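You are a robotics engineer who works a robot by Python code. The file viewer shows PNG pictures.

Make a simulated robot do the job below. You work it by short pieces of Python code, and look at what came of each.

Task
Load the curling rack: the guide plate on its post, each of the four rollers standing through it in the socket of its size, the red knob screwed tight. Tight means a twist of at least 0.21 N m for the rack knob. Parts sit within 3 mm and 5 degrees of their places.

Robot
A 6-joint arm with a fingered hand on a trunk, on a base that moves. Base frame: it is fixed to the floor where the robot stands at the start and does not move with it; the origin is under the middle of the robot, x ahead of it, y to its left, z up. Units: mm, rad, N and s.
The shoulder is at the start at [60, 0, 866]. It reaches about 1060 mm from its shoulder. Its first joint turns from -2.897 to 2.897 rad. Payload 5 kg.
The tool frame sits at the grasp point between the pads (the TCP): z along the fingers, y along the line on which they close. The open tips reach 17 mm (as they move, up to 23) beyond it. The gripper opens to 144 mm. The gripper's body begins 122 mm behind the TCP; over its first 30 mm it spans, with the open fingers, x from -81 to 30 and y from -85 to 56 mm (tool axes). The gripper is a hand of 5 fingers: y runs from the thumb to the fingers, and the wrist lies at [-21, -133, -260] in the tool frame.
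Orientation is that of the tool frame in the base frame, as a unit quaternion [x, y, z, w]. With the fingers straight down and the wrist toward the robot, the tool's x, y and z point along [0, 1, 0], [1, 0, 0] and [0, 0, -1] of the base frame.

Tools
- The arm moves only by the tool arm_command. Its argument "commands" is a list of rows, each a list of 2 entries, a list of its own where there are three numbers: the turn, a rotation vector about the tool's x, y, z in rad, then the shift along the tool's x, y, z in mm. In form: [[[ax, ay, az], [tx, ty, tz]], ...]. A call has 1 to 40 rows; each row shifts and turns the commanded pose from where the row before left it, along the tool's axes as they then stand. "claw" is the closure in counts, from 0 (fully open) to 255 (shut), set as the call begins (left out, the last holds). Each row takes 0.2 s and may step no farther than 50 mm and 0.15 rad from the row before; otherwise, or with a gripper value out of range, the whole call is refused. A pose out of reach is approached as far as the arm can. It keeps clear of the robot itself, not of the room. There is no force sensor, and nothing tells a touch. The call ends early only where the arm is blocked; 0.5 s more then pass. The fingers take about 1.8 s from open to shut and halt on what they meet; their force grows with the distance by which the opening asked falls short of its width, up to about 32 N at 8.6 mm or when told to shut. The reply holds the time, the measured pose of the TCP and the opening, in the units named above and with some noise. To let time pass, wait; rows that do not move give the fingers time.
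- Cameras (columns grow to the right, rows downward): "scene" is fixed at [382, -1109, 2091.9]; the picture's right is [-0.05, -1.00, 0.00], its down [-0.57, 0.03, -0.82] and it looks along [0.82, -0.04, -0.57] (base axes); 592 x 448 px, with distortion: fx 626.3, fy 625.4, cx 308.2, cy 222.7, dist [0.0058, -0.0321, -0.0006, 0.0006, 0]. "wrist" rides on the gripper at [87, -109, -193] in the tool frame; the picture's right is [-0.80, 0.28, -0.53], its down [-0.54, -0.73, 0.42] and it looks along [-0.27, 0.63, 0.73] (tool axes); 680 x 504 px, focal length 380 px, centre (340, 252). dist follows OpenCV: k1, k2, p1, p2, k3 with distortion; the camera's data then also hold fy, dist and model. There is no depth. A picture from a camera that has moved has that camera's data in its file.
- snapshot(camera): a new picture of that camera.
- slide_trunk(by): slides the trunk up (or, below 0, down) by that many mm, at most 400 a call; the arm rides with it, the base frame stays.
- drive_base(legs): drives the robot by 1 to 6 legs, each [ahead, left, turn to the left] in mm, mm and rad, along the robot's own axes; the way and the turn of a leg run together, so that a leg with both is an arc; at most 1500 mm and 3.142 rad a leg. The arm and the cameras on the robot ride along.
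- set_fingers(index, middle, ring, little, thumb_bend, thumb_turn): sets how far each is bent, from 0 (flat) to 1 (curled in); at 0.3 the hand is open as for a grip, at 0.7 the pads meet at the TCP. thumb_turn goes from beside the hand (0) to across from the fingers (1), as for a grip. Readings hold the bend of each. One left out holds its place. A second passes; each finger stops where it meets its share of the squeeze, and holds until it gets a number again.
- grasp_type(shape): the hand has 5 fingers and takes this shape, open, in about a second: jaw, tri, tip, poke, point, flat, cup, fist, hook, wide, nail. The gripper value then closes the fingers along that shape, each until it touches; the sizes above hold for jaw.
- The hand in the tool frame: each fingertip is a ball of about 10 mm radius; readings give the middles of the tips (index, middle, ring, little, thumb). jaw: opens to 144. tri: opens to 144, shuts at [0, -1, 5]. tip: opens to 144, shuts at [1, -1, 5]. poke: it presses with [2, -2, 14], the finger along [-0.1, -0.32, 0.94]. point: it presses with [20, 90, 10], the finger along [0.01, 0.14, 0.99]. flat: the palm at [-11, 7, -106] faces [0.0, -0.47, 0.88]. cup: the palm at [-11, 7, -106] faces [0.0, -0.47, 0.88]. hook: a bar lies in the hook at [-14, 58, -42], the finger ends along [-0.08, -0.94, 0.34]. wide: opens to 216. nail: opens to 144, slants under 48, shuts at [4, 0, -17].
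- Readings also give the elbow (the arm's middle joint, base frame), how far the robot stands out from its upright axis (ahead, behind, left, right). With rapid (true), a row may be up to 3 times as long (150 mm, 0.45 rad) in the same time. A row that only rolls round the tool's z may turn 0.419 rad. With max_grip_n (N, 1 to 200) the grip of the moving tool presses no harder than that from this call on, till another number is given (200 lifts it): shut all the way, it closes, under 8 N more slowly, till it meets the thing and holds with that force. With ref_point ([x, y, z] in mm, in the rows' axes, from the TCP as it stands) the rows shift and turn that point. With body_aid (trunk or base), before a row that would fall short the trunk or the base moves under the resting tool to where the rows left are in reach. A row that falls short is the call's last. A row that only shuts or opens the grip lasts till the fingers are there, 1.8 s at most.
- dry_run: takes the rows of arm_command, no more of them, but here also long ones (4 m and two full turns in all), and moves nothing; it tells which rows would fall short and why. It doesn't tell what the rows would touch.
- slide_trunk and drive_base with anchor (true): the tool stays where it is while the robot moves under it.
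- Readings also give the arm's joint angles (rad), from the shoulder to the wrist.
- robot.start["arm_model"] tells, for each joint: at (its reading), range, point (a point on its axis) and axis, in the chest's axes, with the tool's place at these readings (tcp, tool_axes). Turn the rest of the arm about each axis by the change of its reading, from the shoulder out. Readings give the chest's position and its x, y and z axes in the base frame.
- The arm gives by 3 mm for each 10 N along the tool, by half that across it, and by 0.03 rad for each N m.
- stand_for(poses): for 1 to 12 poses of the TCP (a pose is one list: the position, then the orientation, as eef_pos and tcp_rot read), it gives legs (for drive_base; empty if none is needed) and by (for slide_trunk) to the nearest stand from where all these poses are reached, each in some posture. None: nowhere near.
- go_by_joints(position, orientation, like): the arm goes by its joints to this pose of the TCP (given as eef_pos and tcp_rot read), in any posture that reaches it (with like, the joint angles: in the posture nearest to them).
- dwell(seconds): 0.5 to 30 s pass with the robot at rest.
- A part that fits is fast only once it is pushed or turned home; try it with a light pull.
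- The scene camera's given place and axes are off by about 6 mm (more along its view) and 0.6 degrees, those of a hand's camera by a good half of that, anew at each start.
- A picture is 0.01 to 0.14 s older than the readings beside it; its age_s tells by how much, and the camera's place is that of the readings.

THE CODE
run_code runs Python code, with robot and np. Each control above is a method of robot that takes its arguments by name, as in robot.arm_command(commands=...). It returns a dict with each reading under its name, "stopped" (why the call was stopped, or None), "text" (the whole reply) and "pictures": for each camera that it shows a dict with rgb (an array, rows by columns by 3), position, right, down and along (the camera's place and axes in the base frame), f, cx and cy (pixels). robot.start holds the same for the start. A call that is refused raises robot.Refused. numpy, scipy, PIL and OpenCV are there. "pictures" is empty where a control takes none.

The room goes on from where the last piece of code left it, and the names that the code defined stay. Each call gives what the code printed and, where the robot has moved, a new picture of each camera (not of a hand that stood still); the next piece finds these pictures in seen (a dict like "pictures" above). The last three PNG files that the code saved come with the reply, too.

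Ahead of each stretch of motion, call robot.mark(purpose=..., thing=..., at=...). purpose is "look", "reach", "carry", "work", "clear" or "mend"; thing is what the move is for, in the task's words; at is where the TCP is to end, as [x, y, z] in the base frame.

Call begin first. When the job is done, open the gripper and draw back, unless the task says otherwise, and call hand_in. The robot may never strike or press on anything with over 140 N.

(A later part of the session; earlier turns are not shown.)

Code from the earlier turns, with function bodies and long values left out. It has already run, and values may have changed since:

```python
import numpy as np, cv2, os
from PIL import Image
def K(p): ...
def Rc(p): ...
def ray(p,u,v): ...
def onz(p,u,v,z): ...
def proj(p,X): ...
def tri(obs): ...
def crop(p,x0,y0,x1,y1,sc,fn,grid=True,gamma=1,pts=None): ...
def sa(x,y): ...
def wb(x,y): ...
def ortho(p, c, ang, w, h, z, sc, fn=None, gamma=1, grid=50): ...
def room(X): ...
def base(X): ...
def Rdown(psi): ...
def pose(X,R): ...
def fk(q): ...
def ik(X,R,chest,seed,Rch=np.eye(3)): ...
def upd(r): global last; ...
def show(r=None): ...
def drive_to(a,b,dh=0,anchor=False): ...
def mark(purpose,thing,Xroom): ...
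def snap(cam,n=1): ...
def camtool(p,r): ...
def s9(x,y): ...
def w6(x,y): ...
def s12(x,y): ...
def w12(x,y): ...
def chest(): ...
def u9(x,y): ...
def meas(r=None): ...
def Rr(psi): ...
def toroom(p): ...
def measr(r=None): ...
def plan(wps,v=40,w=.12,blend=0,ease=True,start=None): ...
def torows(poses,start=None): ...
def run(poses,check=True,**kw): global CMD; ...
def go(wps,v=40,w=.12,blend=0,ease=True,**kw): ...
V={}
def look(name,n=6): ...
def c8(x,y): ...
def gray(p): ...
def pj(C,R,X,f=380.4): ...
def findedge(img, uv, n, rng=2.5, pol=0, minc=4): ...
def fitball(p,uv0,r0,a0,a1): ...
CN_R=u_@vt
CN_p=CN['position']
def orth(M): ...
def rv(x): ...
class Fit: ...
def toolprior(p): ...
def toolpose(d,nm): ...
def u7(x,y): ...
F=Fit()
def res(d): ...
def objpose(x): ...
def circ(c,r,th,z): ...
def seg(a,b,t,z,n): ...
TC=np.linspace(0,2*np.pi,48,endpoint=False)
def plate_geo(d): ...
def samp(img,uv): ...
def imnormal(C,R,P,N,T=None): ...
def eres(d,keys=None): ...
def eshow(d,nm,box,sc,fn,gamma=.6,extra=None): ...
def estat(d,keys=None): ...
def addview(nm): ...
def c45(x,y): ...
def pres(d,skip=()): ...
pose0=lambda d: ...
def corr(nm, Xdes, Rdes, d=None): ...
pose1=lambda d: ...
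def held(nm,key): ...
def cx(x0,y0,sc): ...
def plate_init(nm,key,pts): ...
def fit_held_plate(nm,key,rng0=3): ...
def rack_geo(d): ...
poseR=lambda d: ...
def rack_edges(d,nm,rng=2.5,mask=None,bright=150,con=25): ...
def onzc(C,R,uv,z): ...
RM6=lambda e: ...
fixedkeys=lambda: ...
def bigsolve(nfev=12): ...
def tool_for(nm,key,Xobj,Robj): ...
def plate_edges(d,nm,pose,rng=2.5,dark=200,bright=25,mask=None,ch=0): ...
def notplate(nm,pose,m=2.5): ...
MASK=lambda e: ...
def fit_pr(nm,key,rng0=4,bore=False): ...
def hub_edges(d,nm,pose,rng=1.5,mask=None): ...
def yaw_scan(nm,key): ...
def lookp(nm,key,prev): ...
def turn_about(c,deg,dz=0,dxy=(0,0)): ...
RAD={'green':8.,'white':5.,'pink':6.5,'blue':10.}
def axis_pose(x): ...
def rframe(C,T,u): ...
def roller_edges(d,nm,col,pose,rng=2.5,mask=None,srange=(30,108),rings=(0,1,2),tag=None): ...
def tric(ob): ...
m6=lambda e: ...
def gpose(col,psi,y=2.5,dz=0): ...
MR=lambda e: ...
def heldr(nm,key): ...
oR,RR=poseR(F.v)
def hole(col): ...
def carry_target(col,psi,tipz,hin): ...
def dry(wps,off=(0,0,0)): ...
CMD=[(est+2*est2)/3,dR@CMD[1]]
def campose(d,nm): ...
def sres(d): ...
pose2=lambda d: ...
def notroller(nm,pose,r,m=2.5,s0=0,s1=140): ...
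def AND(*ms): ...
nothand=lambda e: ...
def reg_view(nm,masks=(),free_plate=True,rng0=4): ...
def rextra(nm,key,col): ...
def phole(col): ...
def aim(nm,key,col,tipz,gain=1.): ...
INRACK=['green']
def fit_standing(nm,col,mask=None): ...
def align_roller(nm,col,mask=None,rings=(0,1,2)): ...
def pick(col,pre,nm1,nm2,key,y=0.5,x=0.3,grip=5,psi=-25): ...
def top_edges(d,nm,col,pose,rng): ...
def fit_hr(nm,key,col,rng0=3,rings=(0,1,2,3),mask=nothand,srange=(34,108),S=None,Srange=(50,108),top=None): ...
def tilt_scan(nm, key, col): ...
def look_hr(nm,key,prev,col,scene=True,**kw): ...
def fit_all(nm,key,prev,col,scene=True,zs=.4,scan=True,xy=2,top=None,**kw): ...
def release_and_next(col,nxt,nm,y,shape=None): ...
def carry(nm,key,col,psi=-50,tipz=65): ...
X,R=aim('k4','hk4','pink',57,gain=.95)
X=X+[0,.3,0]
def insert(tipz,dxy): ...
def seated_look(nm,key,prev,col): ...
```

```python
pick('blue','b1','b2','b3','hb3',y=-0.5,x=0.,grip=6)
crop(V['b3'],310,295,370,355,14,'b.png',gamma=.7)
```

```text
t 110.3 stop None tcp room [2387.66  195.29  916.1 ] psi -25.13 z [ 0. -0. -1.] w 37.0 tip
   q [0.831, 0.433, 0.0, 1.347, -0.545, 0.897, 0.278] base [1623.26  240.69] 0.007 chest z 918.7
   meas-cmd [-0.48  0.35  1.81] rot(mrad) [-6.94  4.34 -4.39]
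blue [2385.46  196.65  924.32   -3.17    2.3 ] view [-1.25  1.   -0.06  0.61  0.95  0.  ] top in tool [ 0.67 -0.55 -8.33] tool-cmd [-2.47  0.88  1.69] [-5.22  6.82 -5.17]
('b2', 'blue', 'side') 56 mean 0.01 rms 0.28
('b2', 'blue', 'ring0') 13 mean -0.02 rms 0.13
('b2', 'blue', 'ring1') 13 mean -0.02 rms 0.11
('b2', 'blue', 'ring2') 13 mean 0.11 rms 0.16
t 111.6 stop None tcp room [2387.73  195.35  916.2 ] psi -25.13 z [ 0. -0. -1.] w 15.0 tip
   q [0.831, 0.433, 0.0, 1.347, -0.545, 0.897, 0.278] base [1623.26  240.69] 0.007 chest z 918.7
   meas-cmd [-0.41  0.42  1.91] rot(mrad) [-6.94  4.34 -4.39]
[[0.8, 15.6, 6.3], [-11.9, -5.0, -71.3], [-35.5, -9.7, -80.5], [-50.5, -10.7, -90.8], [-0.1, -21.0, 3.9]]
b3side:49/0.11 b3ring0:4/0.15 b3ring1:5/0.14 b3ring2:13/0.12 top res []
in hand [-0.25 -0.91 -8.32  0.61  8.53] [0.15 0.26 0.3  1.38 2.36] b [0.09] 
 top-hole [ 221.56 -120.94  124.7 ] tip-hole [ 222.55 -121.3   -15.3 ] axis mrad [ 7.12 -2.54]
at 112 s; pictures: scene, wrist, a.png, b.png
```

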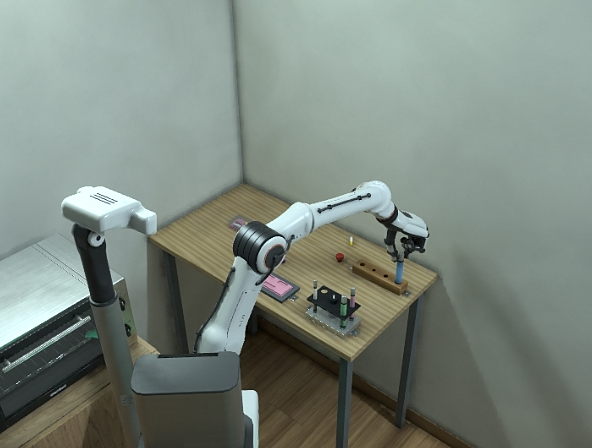

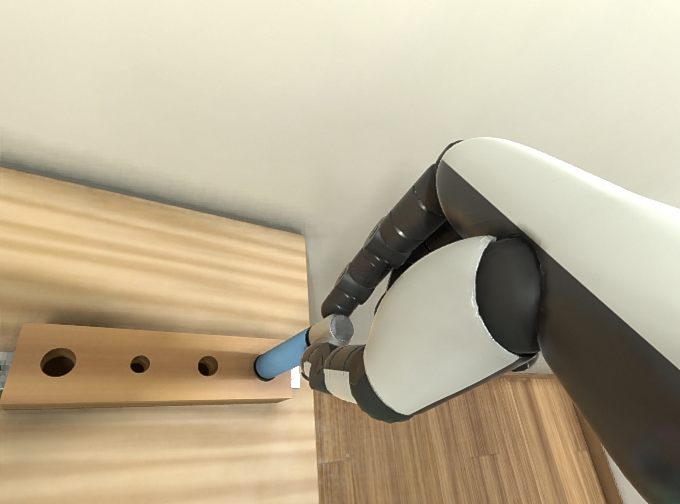

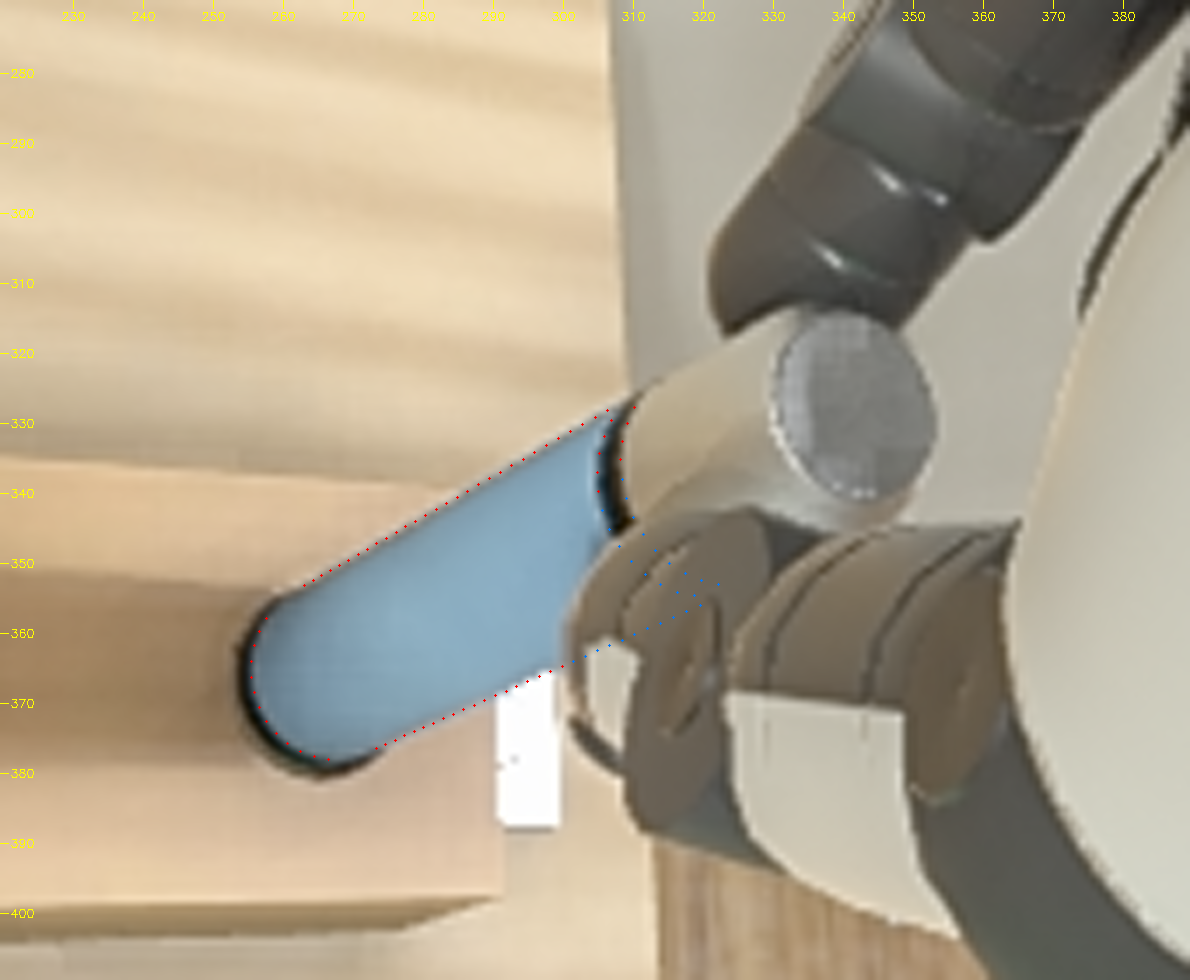

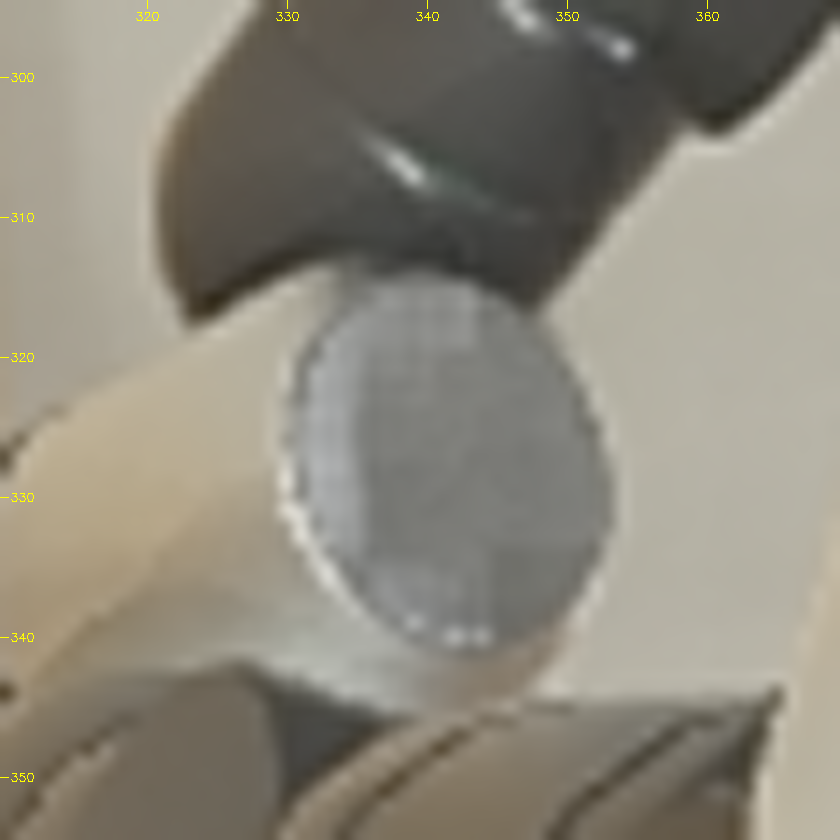

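```python
INBLOCK=[]
carry('b3','hb3','blue')
look('b4');addview('b4');V['Sb4']=toroom(snap('scene',6));print(last['fingertips'])
crop(V['b4'],310,295,370,355,12,'c.png',gamma=.7)
fit_all('b4','hb4','hb3','blue',scene=False,rings=(0,1,2,3),top=(341.4,327.5),rng0=2)
```

```text
t 115.7 stop None tcp room [2164.97  314.71  996.1 ] psi -49.91 z [ 0.  0. -1.] w 13.7 tip
   q [0.454, -0.098, 0.0, 1.805, -1.044, 1.447, 0.906] base [1623.26  240.69] 0.007 chest z 918.2
   meas-cmd [-1.    0.14  1.51] rot(mrad) [-3.    3.   -2.36]
[[1.1, 14.8, 6.2], [-11.7, -3.5, -82.8], [-36.1, -6.5, -92.6], [-52.2, -8.0, -99.1], [-0.1, -21.0, 3.9]]
('b4', 'plate') 88 mean 0.06 rms 0.19
('b4', 'rack') 89 mean 0.07 rms 0.18
plate [-0.17 -0.12 54.05] [-89.66  -0.04  -0.31] view [-0.84  1.52 -0.14  0.67  0.98  1.06] tool-cmd [-1.09  1.32  1.3 ] [-0.07  5.42 -0.78]
b4side:50/0.15 b4ring0:4/0.17 b4ring1:4/0.09 b4ring2:13/0.17 b4ring3:13/0.11 top res [ 0.02 -0.02]
in hand [-0.21 -1.01 -8.3  -3.2  -8.81] [0.18 0.26 0.39 1.19 1.66] b [0.14] 
 top-hole [  0.9   -0.41 204.59] tip-hole [-0.58  0.66 64.6 ] axis mrad [-10.55   7.6 ]
plate hole - socket [-0.48  0.01] [[1.1, 14.8, 6.2], [-11.7, -3.5, -82.8], [-36.1, -6.5, -92.6], [-52.2, -8.0, -99.1], [-0.1, -21.0, 3.9]]
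at 116 s; pictures: scene, wrist, c.png, a.png, b.png
```

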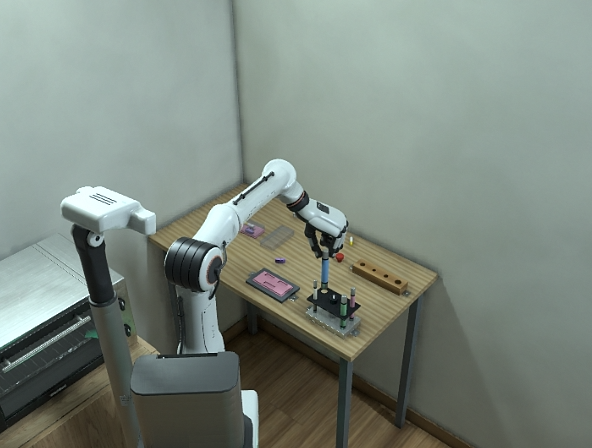

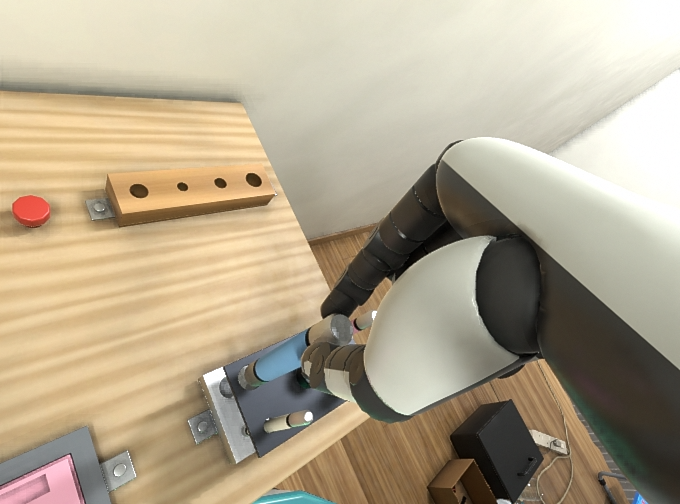

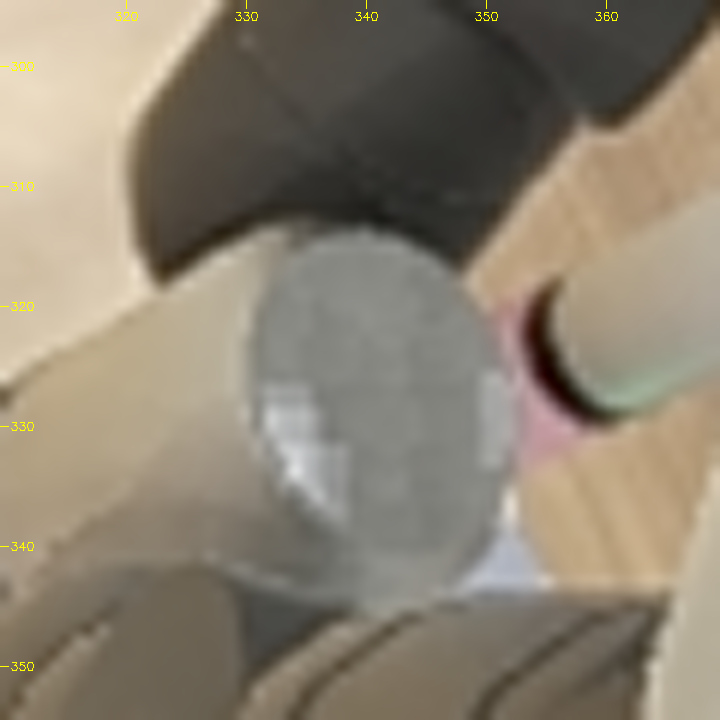

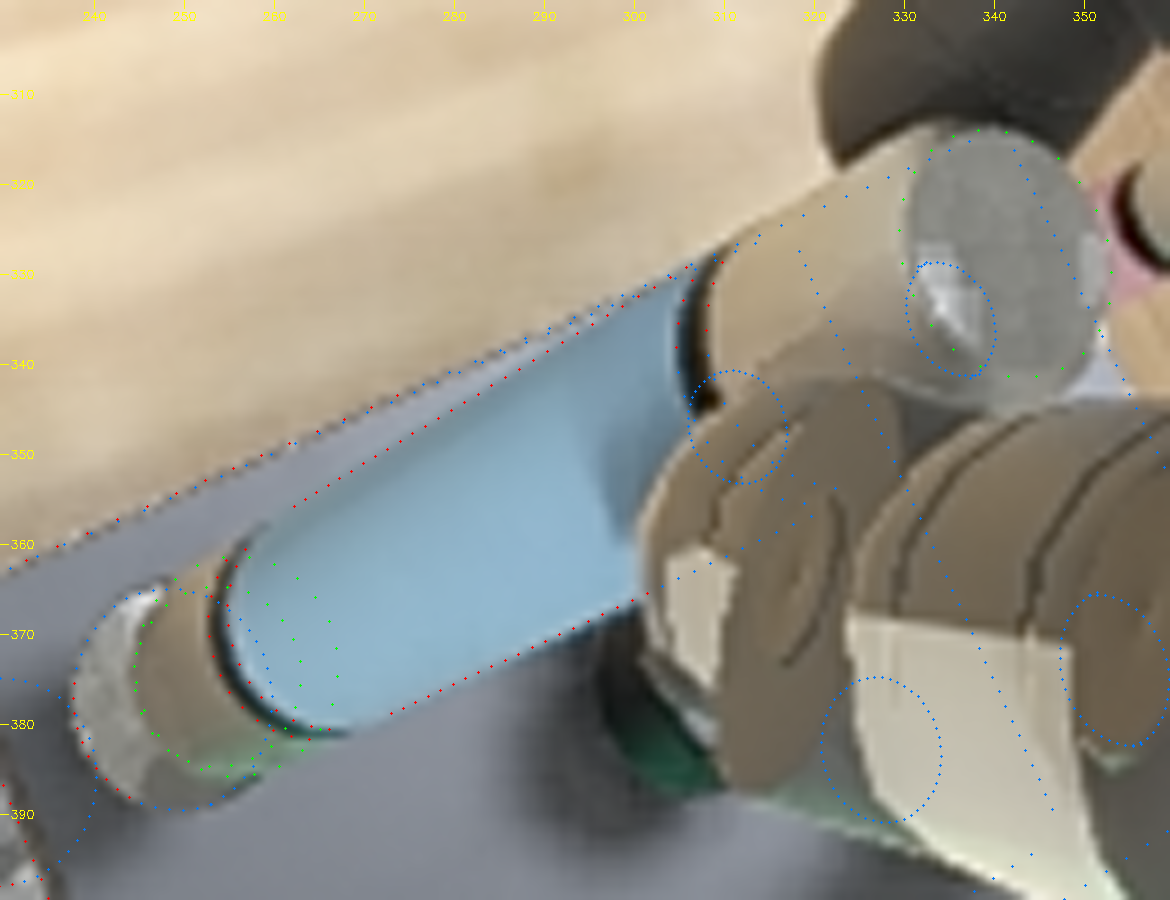

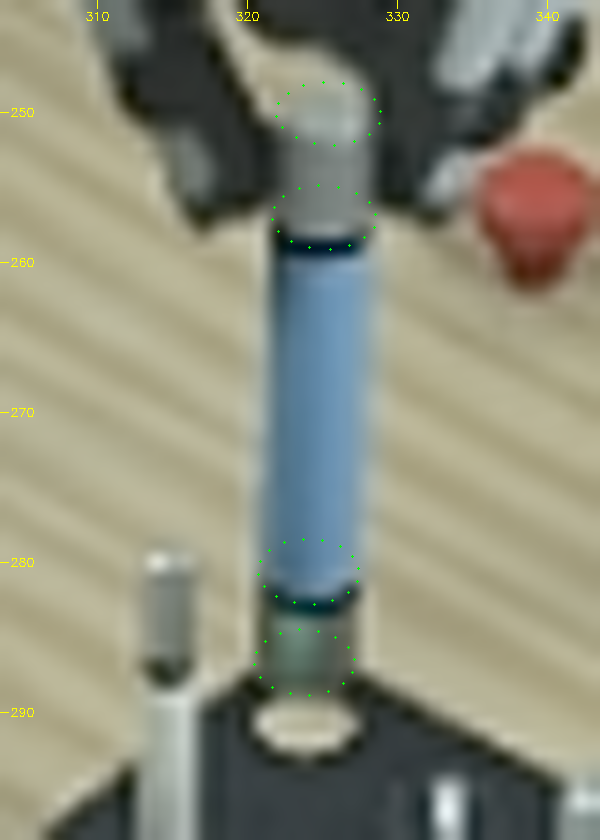

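```python
X,R=aim('b4','hb4','blue',0,gain=.7); X=X+[0.1,0,0]
go([(X+[0,0,57],R,3),(X+[0,0,48],R,2.8),(X+[0,0,42],R,5),(X+[0,0,6],R,9),(X+[0,0,-6],R,3),(X+[0,0,-17.5],R,4)],ease=False,blend=.5)
seated_look('b6','hb6','hb4','blue')
```

```text
t 119.6 stop None tcp room [2163.29  315.21  915.1 ] psi -49.79 z [ 0.   -0.01 -1.  ] w 13.7 tip
   q [0.45, -0.068, 0.0, 1.979, -1.04, 1.248, 1.119] base [1623.26  240.69] 0.007 chest z 918.2
   meas-cmd [-2.14  0.59  2.59] rot(mrad) [-4.83  9.42 -0.39]
('b6', 'plate') 54 mean -0.02 rms 0.11
('b6', 'rack') 76 mean 0.13 rms 0.27
plate [-0.18  0.15 54.41] [-89.69  -0.13  -0.14] view [ 0.12  1.45 -0.21  0.52  0.32  0.56] tool-cmd [-1.06  0.59  1.9 ] [-3.28  9.07  0.22]
[  0.36  -1.02 123.1 ] [[1.1, 14.8, 6.2], [-11.7, -3.5, -82.8], [-36.1, -6.5, -92.6], [-52.2, -8.0, -99.1], [-0.1, -21.0, 3.9]]
at 120 s; pictures: scene, wrist, a.png, b.png
```

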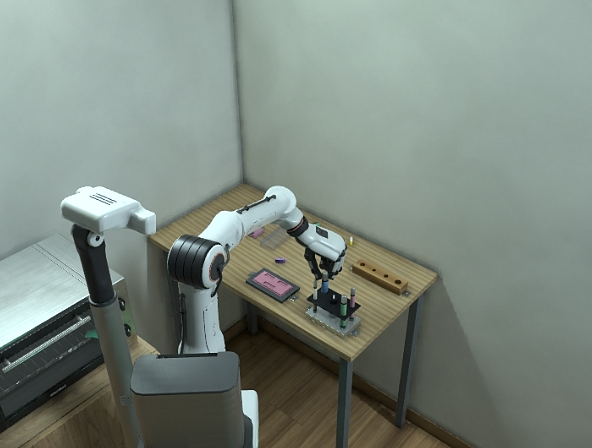

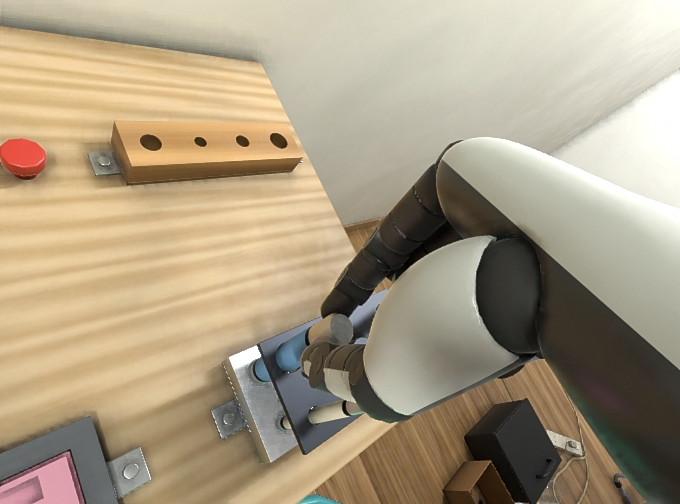

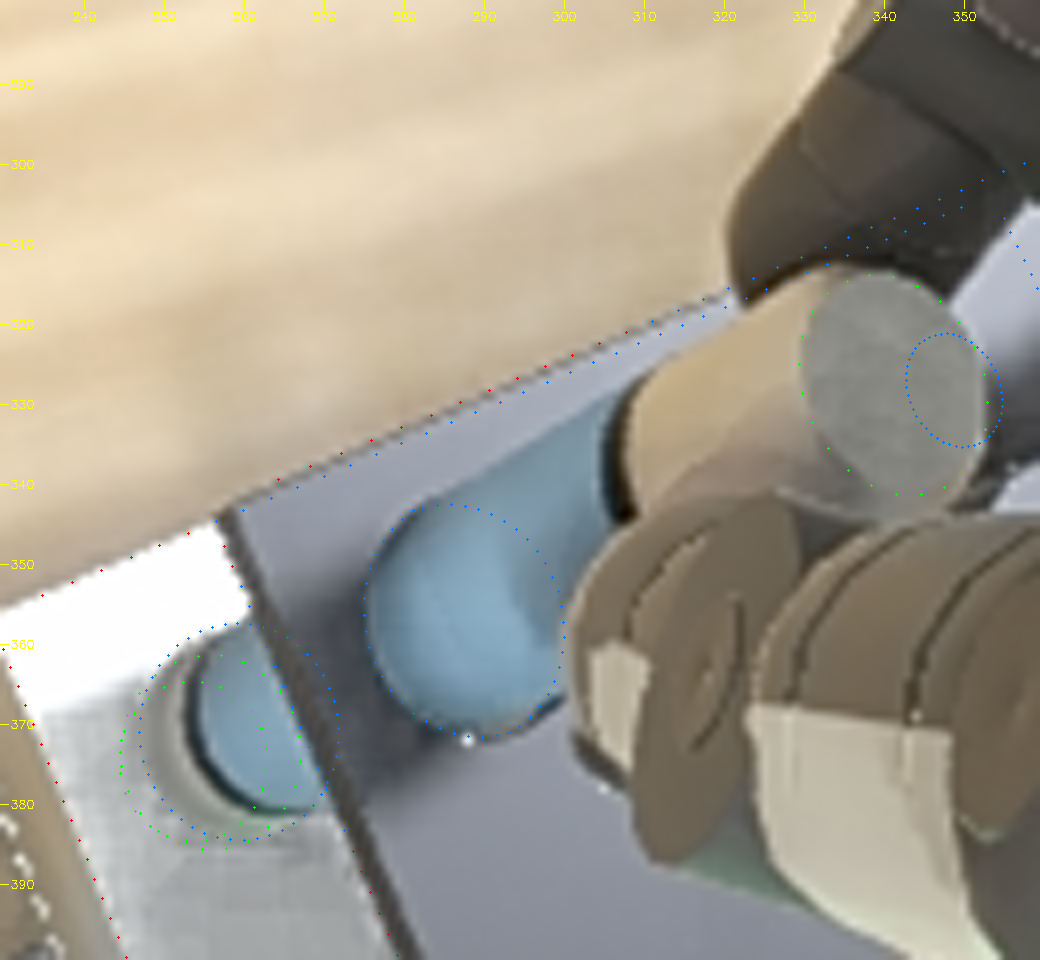

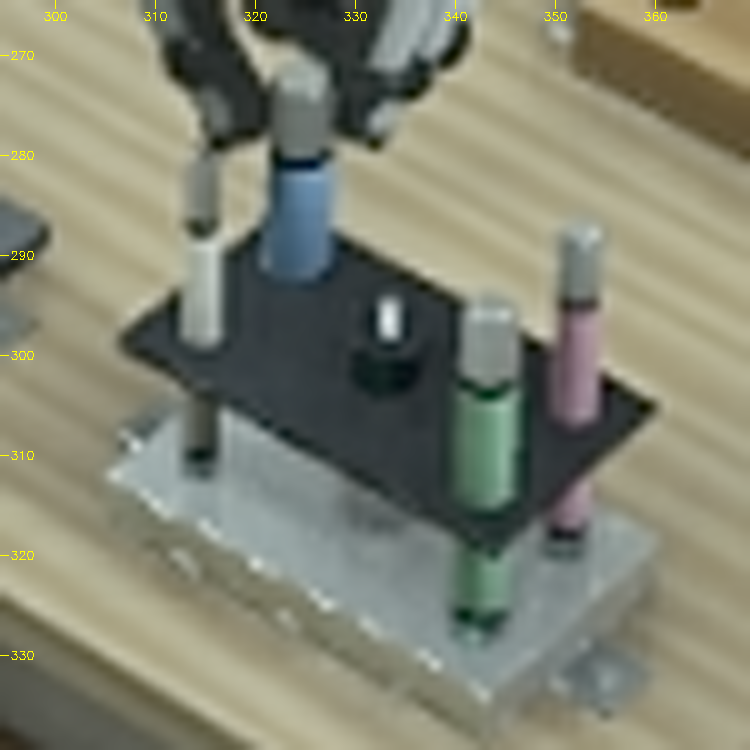

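```python
def tile(items,fn,sc=8,half=32,gamma=.8):
    ims=[]
    for nm,c in items:
        x0=int(np.clip(c[0]-half,0,680-2*half));y0=int(np.clip(c[1]-half,0,504-2*half))
        im=crop(V[nm],x0,y0,x0+2*half,y0+2*half,sc,'tmp.jpg',gamma=gamma); cv2.putText(im,nm,(5,im.shape[0]-8),0,.6,(255,255,255),1); ims.append(im)
    while len(ims)%3: ims.append(np.zeros_like(ims[0]))
    Image.fromarray(np.vstack([np.hstack(ims[i:i+3]) for i in range(0,len(ims),3)])).save(fn)
K0=np.array([2385,426,800.])
tile([(nm,pj(*campose(F.v,nm),K0)[0]) for nm in ['p6','g2','w5','b4','b6','w7']],'a.png',sc=7)
```

```text
at 120 s; pictures: a.png
```

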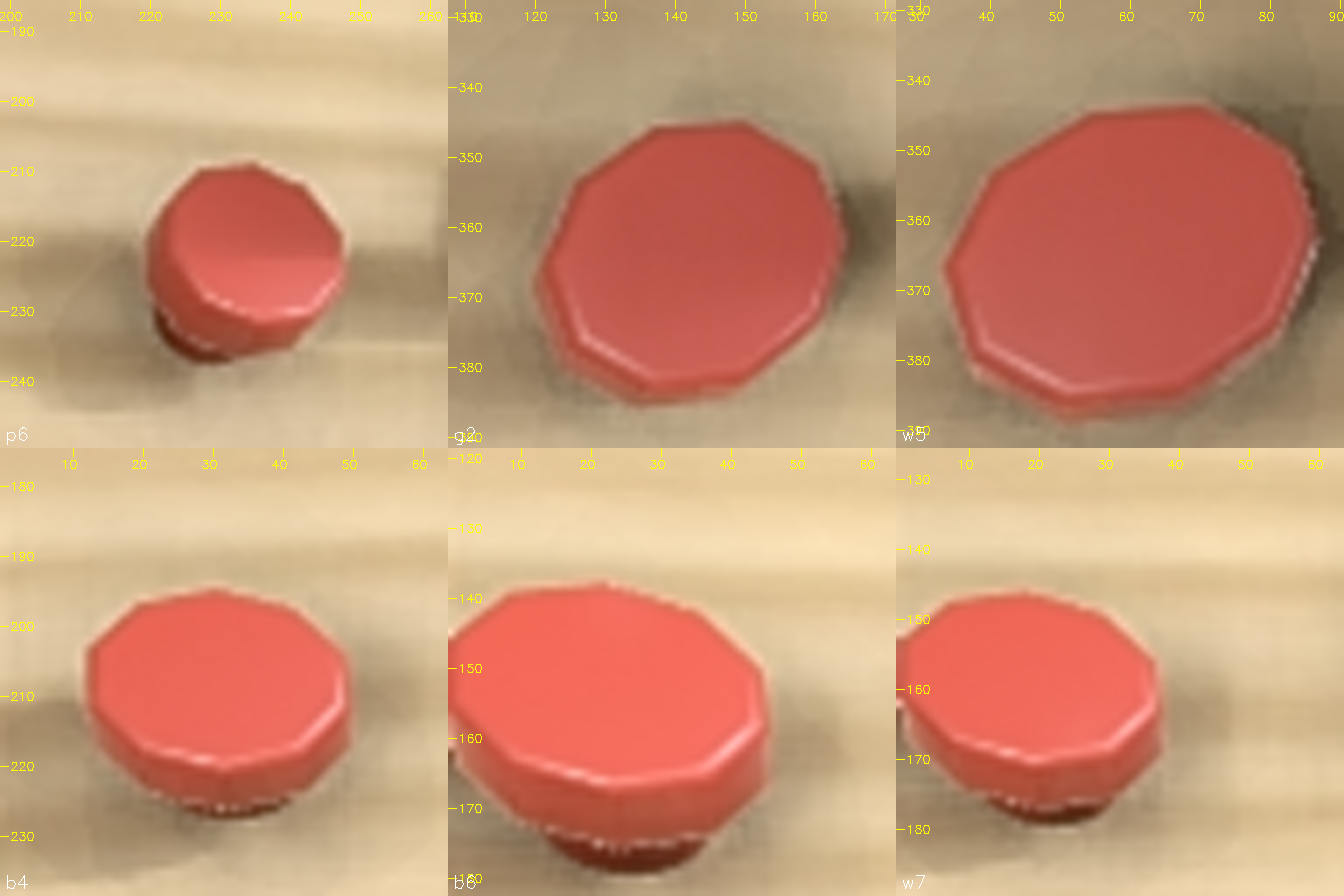

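```python
def redness(p):
    im=p['rgbf']; return (im[...,0]-im[...,1])/(im[...,0]+im[...,1]+10)
def red_contour(nm,c,half=45,thr=.27):
    rd=redness(V[nm]); x0=max(0,int(c[0]-half));y0=max(0,int(c[1]-half)); sub=rd[y0:int(c[1]+half),x0:int(c[0]+half)].astype(np.float32)
    up=cv2.resize(sub,None,fx=6,fy=6,interpolation=cv2.INTER_LINEAR)
    cs,_=cv2.findContours((up>thr).astype(np.uint8),cv2.RETR_EXTERNAL,cv2.CHAIN_APPROX_NONE); cn=max(cs,key=cv2.contourArea)[::6,0].astype(float)
    e=(cn+.5)/6-.5+[x0,y0]
    # refine on the colour gradient
    t=np.roll(e,-2,0)-np.roll(e,2,0); n=np.stack([t[:,1],-t[:,0]],1); n/=np.linalg.norm(n,axis=1)[:,None]+1e-9
    n*=np.sign(((e-e.mean(0))*n).sum(1))[:,None]
    e2,ok,b=findedge(V[nm]['rgbf'],e,n,1.5,0,4)
    return e2[ok],n[ok]
def sdpoly(H,e):
    a=H;b=np.roll(H,-1,0);t=b-a;n=np.stack([t[:,1],-t[:,0]],1);n/=np.linalg.norm(n,axis=1)[:,None]+1e-12
    n*=np.sign(((a-H.mean(0))*n).sum(1))[:,None]
    return ((e[:,None,:]-a[None])*n[None]).sum(2).max(1)
def hull(uv): return uv[cv2.convexHull(uv.astype(np.float32),returnPoints=False)[:,0]]
A10=np.arange(10)*np.pi/5
def knob_parts(d,T,Rk):
    R_,hh,rs,H=d['kn_dim']
    head=np.vstack([circ((0,0),R_-.6,A10,0)[0],circ((0,0),R_,A10,-.6)[0],circ((0,0),R_,A10,-hh+.6)[0],circ((0,0),R_-.6,A10,-hh)[0]]); stem=np.vstack([circ((0,0),rs,TC[::2],z)[0] for z in (-hh,-H)])
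    return T+head@Rk.T,T+stem@Rk.T
def knob_res(d,nm,pose,e):
    cp=campose(d,nm); hd,st=knob_parts(d,*pose(d))
    return (np.minimum(sdpoly(hull(pj(*cp,hd)),e),sdpoly(hull(pj(*cp,st)),e))-d['b_kn'][0])/.35
F.add('kn_dim',[15,10,8,25],[3,5,3,6]);F.add('knob0',[2385,426,805,0]);F.add('b_kn',0,.2)
poseK=lambda d:objpose(d['knob0'])
KV=['p6','g1','g2','w4','w5','b4','b6','w7','w3','S0']
KC={nm:red_contour(nm,pj(*campose(F.v,nm),K0)[0],half=(12 if nm=='S0' else 40))[0] for nm in KV}
best=[]
for yw in (0,12,24):
    F.v['knob0']=np.array([2385,426,805,yw],float);F.v['kn_dim']=np.array([15,10,8,25.])
    F.solve(lambda d:np.concatenate([knob_res(d,nm,poseK,KC[nm]) for nm in KV]),free=['knob0','kn_dim'],nfev=20); best.append((F.cost,F.v['knob0'].copy(),F.v['kn_dim'].copy()));print(best[-1])
_,F.v['knob0'],F.v['kn_dim']=min(best,key=lambda x:x[0])
for nm in KV[:-1]: F.add('o_'+nm,[0,0],[.6,.6])
F.add('o_S0',[0,0],[.6,.6])
F.solve(lambda d:np.concatenate([knob_res(d,nm,poseK,KC[nm]+d['o_'+nm]) for nm in KV]),free=['knob0','kn_dim','b_kn']+['o_'+nm for nm in KV],nfev=20)
for k in ['knob0','kn_dim','b_kn']: print(k,F.v[k],F.sd[k])
for nm in KV: print(nm,F.v['o_'+nm],np.std(knob_res(F.v,nm,poseK,KC[nm]+F.v['o_'+nm])*.35).round(2))
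```

```text
(np.float64(708.8643413664067), array([2382.26,  424.54,  803.58,  -10.43]), array([13.73,  9.92,  7.21, 25.46]))
(np.float64(708.677705991463), array([2382.26,  424.54,  803.59,   25.53]), array([13.73,  9.93,  7.19, 25.51]))
(np.float64(708.6776901829494), array([2382.26,  424.54,  803.59,   25.53]), array([13.73,  9.93,  7.19, 25.51]))
knob0 [2381.97  424.59  804.58   25.36] [0.26 0.14 0.6  0.24]
kn_dim [13.68 10.39  7.33 24.97] [0.06 0.15 0.11 0.24]
b_kn [-0.06] [0.06]
p6 [ 0.11 -0.66] 0.23
g1 [-0.76  0.01] 0.43
g2 [-0.84 -0.04] 0.29
w4 [0.22 0.38] 0.37
w5 [0.26 0.73] 0.53
b4 [ 0.21 -0.16] 0.37
b6 [-0.13 -1.01] 0.36
w7 [-0.03 -0.25] 0.3
w3 [-0.31  0.2 ] 0.28
S0 [0.03 0.16] 0.15
at 120 s; pictures: none, as the robot has not moved
```

```python
def side_view(Snm,nm,fn=None,sc=4):
    tp,tR=toolpose(F.v,nm); ys=np.arange(-110,110,1/sc); zs=np.arange(-150,40,1/sc); Y,Z=np.meshgrid(ys,zs)
    X=tp+np.stack([0*Y,Y,Z],-1).reshape(-1,3)@tR.T; uv=pj(*campose(F.v,Snm),X).reshape(*Y.shape,2).astype(np.float32)
    o=cv2.remap(V[Snm]['rgbf'].astype(np.float32),uv[...,0],uv[...,1],cv2.INTER_CUBIC); o=(255*(np.clip(o,0,255)/255)**.6).astype(np.uint8)
    for y in range(-100,101,20): cv2.line(o,(int((y+110)*sc),0),(int((y+110)*sc),o.shape[0]),(255,255,0) if y else (255,0,0),1); cv2.putText(o,str(y),(int((y+110)*sc)+2,12),0,.4,(255,255,0))
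    for z in range(-140,40,20): cv2.line(o,(0,int((z+150)*sc)),(o.shape[1],int((z+150)*sc)),(255,255,0) if z else (255,0,0),1); cv2.putText(o,str(z),(2,int((z+150)*sc)-2),0,.4,(255,255,0))
    Image.fromarray(o).save(fn)
side_view('Sb4','b4','a.png'); side_view('Sw7','w7','b.png')
crop(V['b4'],290,170,520,440,4,'c.png',gamma=.55)
```

```text
at 120 s; pictures: a.png, b.png, c.png
```

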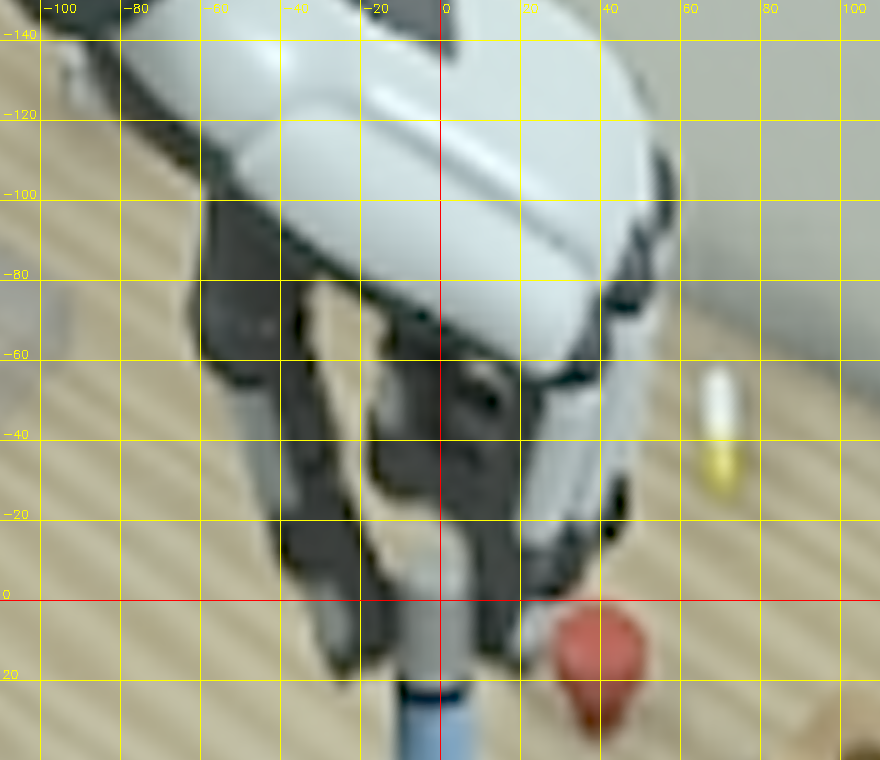

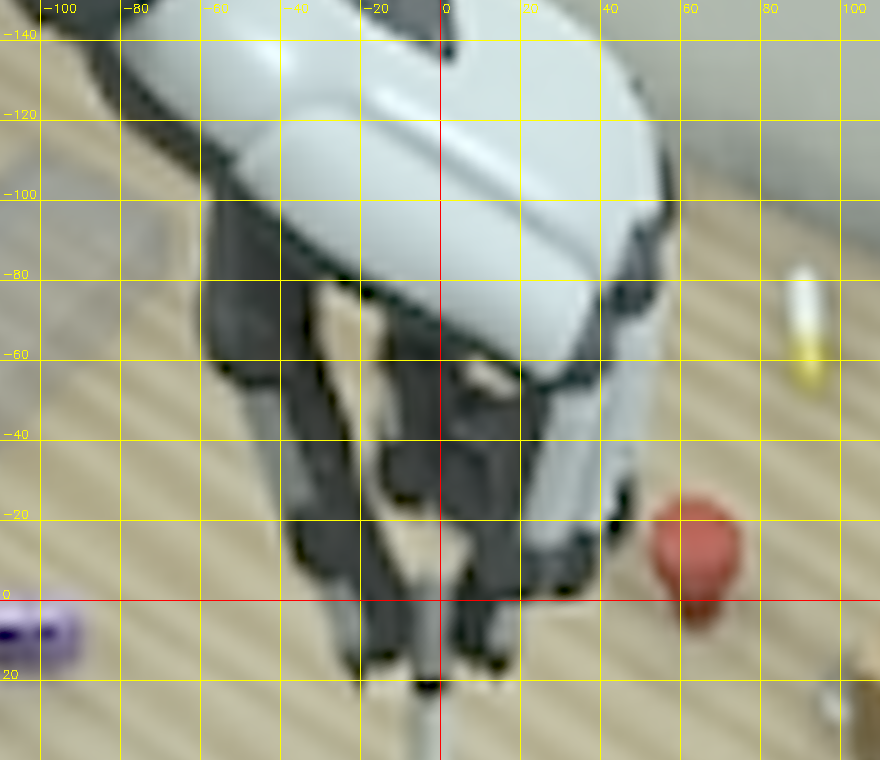

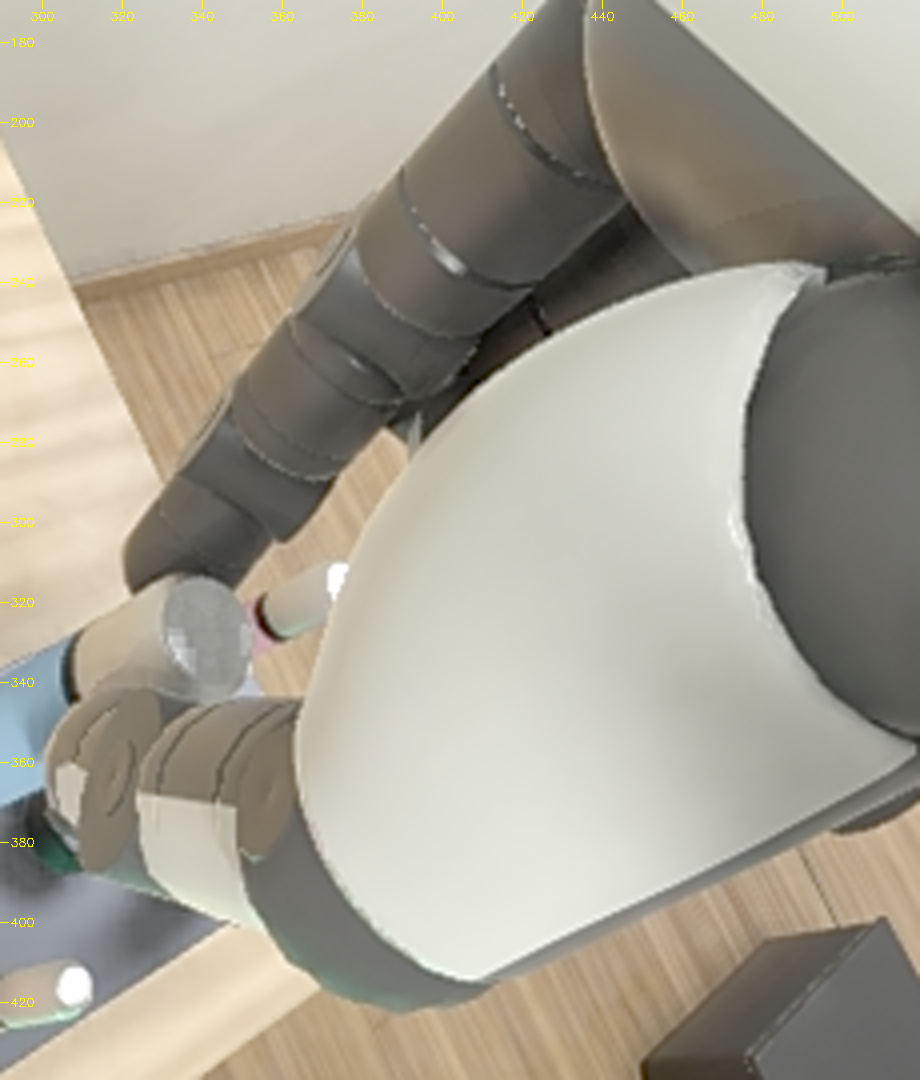

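```python
h=F.v['he']; Cc=CN_p+h[:3]; Rcam=CN_R@rv(h[3:]/1000)
def onx(uv,x):
    r=Rcam@np.array([(uv[0]-340)/380.4,(uv[1]-252)/380.4,1]); return Cc+r*(x-Cc[0])/r[0]
for x in (10,12,14):
    print('thumb IP',onx((317.5,364),x),'MCP',onx((357,366),x+2))
for x in (9,11,13):
    print('index DIP',onx((343,272),x),'PIP',onx((373,233),x+2))
print(V['b4']['tips'])
# tri on the hub (p10) and open (p13)
crop(V['p10'],290,170,440,420,4.5,'a.png',gamma=.5)
crop(V['k1'],290,170,440,420,4.5,'b.png',gamma=.5)
```

```text
thumb IP [ 10.   -31.57 -15.83] MCP [ 12.   -43.68 -59.88]
thumb IP [ 12.   -33.64 -20.43] MCP [ 14.   -45.48 -63.42]
thumb IP [ 14.   -35.71 -25.04] MCP [ 16.   -47.28 -66.96]
index DIP [ 9.   37.99 -4.04] PIP [ 11.    53.54 -33.76]
index DIP [11.   34.14 -8.89] PIP [ 13.    49.17 -37.95]
index DIP [ 13.    30.29 -13.74] PIP [ 15.    44.8  -42.13]
[[  1.1  14.8   6.2]
 [-11.7  -3.5 -82.8]
 [-36.1  -6.5 -92.6]
 [-52.2  -8.  -99.1]
 [ -0.1 -21.    3.9]]
at 120 s; pictures: a.png, b.png
```

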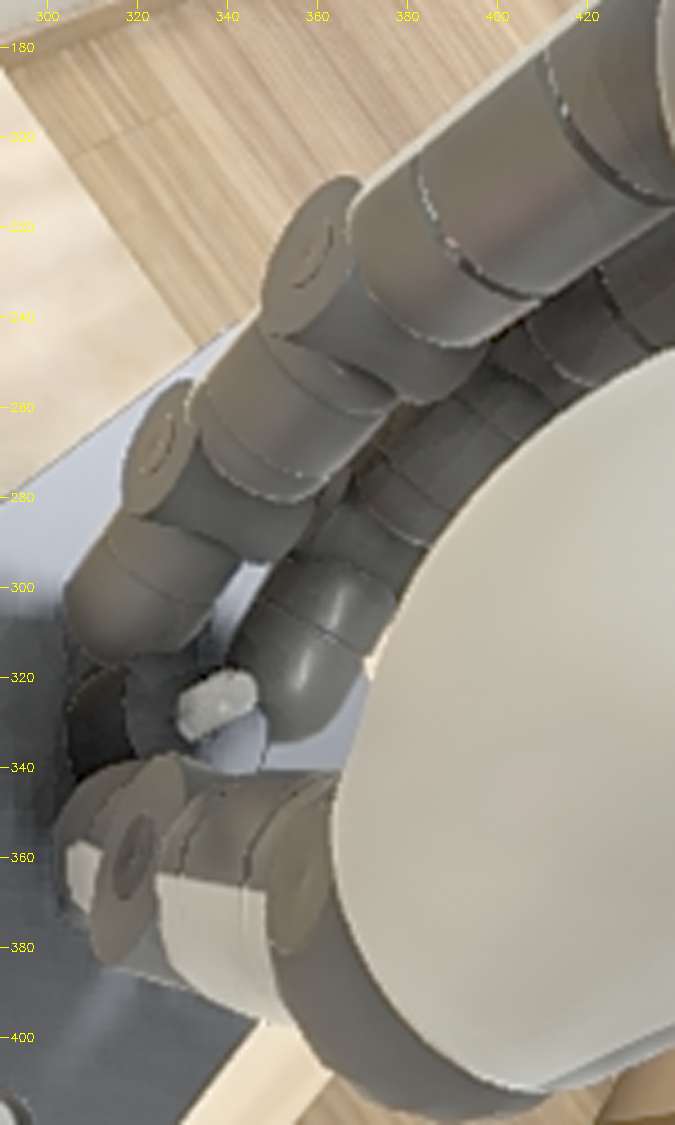

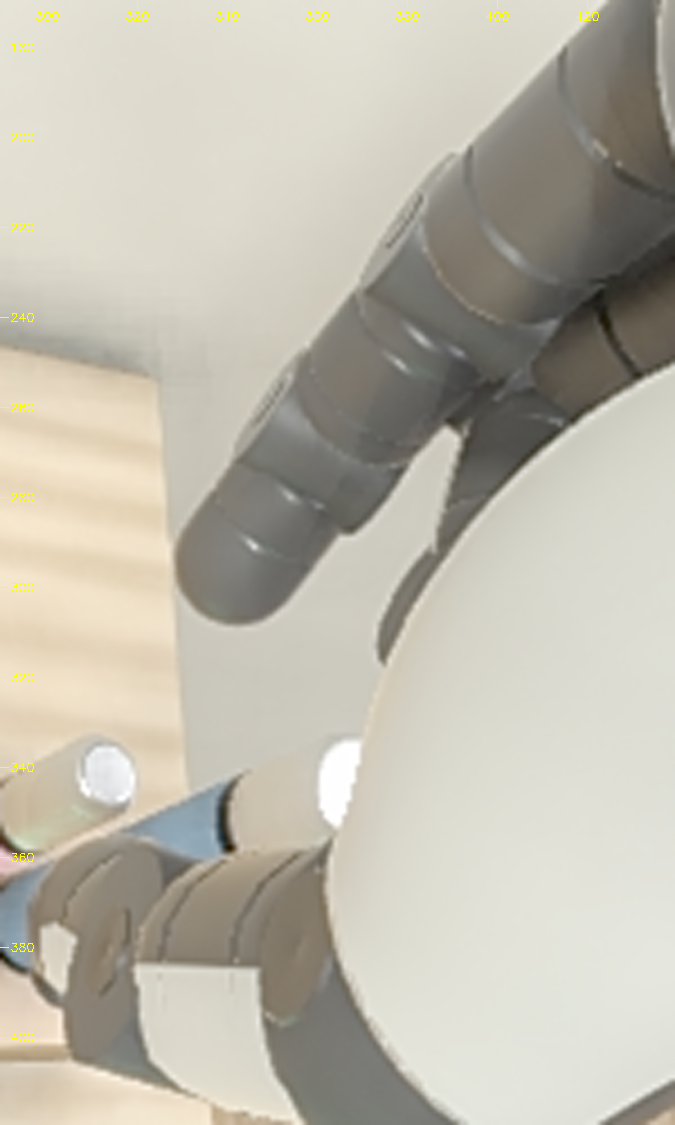

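```python
mark('clear','blue roller',CMD[0]+[0,0,50])
run([tuple(CMD)],claw=185)
look('b7');addview('b7')
F.v['ro_blue']=np.r_[hole('blue')+[0,0,123],0,0];F.pri['ro_blue']=(F.v['ro_blue'].copy(),np.array([1,1,5,10,10]))
INRACK.append('blue');reg_view('b7');fit_standing('b7','blue',mask=lambda e:(e[:,1]<353))
assert abs(F.v['ro_blue'][2]-oR[2]-123)<2.5
Xk=F.v['knob0'][:3]+[0,0,0]; c0=CMD[0].copy()
mark('reach','red knob',Xk)
go([(c0+[0,0,24],None,14),(c0+[0,0,52],None,28),([2290,378,955],Rr(0),36),(Xk+[0,0,70],Rr(43.4),36),(Xk+[0,0,38],Rr(43.4),15)],blend=.8,w=.13)
look('n1');addview('n1');print(last['fingertips'])
def align_knob(nm,mask=nothand):
    c=pj(*campose(F.v,nm),F.v['knob0'][:3]-[0,0,8])[0]; e,n=red_contour(nm,c); e=e[mask(e)]; KC[nm]=e
    F.solve(lambda d:knob_res(d,nm,poseK,e),free=['v_'+nm]); tp,tR=toolpose(F.v,nm)
    print('n',len(e),'rms',np.std(knob_res(F.v,nm,poseK,e))*.35,'view',F.v['v_'+nm],'top in tool',tR.T@(F.v['knob0'][:3]-tp),'tool-cmd',tp-V[nm]['cmd'][0])
    eshow(F.v,nm,(int(c[0])-60,int(c[1])-60,int(c[0])+60,int(c[1])+60),8,'a.png',gamma=.8,extra=np.vstack(knob_parts(F.v,*poseK(F.v))))
align_knob('n1',mask=lambda e:~((e[:,1]>350)&(e[:,0]>296)))
```

```text
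t 121.3 stop None tcp room [2165.52  315.89  914.7 ] psi -49.91 z [ 0.   -0.01 -1.  ] w 41.2 tip
   q [0.447, -0.068, 0.0, 1.979, -1.042, 1.25, 1.122] base [1623.26  240.69] 0.007 chest z 918.2
   meas-cmd [0.08 1.28 2.19] rot(mrad) [-5.    6.6  -2.38]
('b7', 'plate') 62 mean -0.02 rms 0.11
('b7', 'rack') 97 mean 0.14 rms 0.31
plate [-0.2   0.19 54.43] [-89.69   0.01  -0.37] view [-0.24  1.07  0.03  0.45  0.41  0.31] tool-cmd [-1.29  1.57  1.46] [-3.26  8.01 -1.13]
blue top rel socket [ -0.29   0.05 124.37] [1.84 0.43] [0.12 0.63 0.85 2.57 6.01]
t 126.2 stop None tcp room [2382.1   424.57  841.7 ] psi 43.15 z [-0.01  0.   -1.  ] w 41.2 tip
   q [0.693, 0.599, 0.0, 1.274, 0.295, 0.967, -1.241] base [1623.26  240.69] 0.007 chest z 919.5
   meas-cmd [ 0.13 -0.02 -0.88] rot(mrad) [ 0.21  6.   -4.39]
[[-0.3, 30.0, 4.5], [-12.1, -4.8, -66.7], [-34.9, -9.3, -77.7], [-51.9, -12.4, -87.3], [0.3, -31.1, 3.9]]
n 89 rms 0.3735173702954608 view [-0.27 -1.1  -0.84  0.18  0.34  0.04] top in tool [ 0.32  1.46 36.45] tool-cmd [-0.62 -1.23 -1.55]
at 126 s; pictures: scene, wrist, a.png
```

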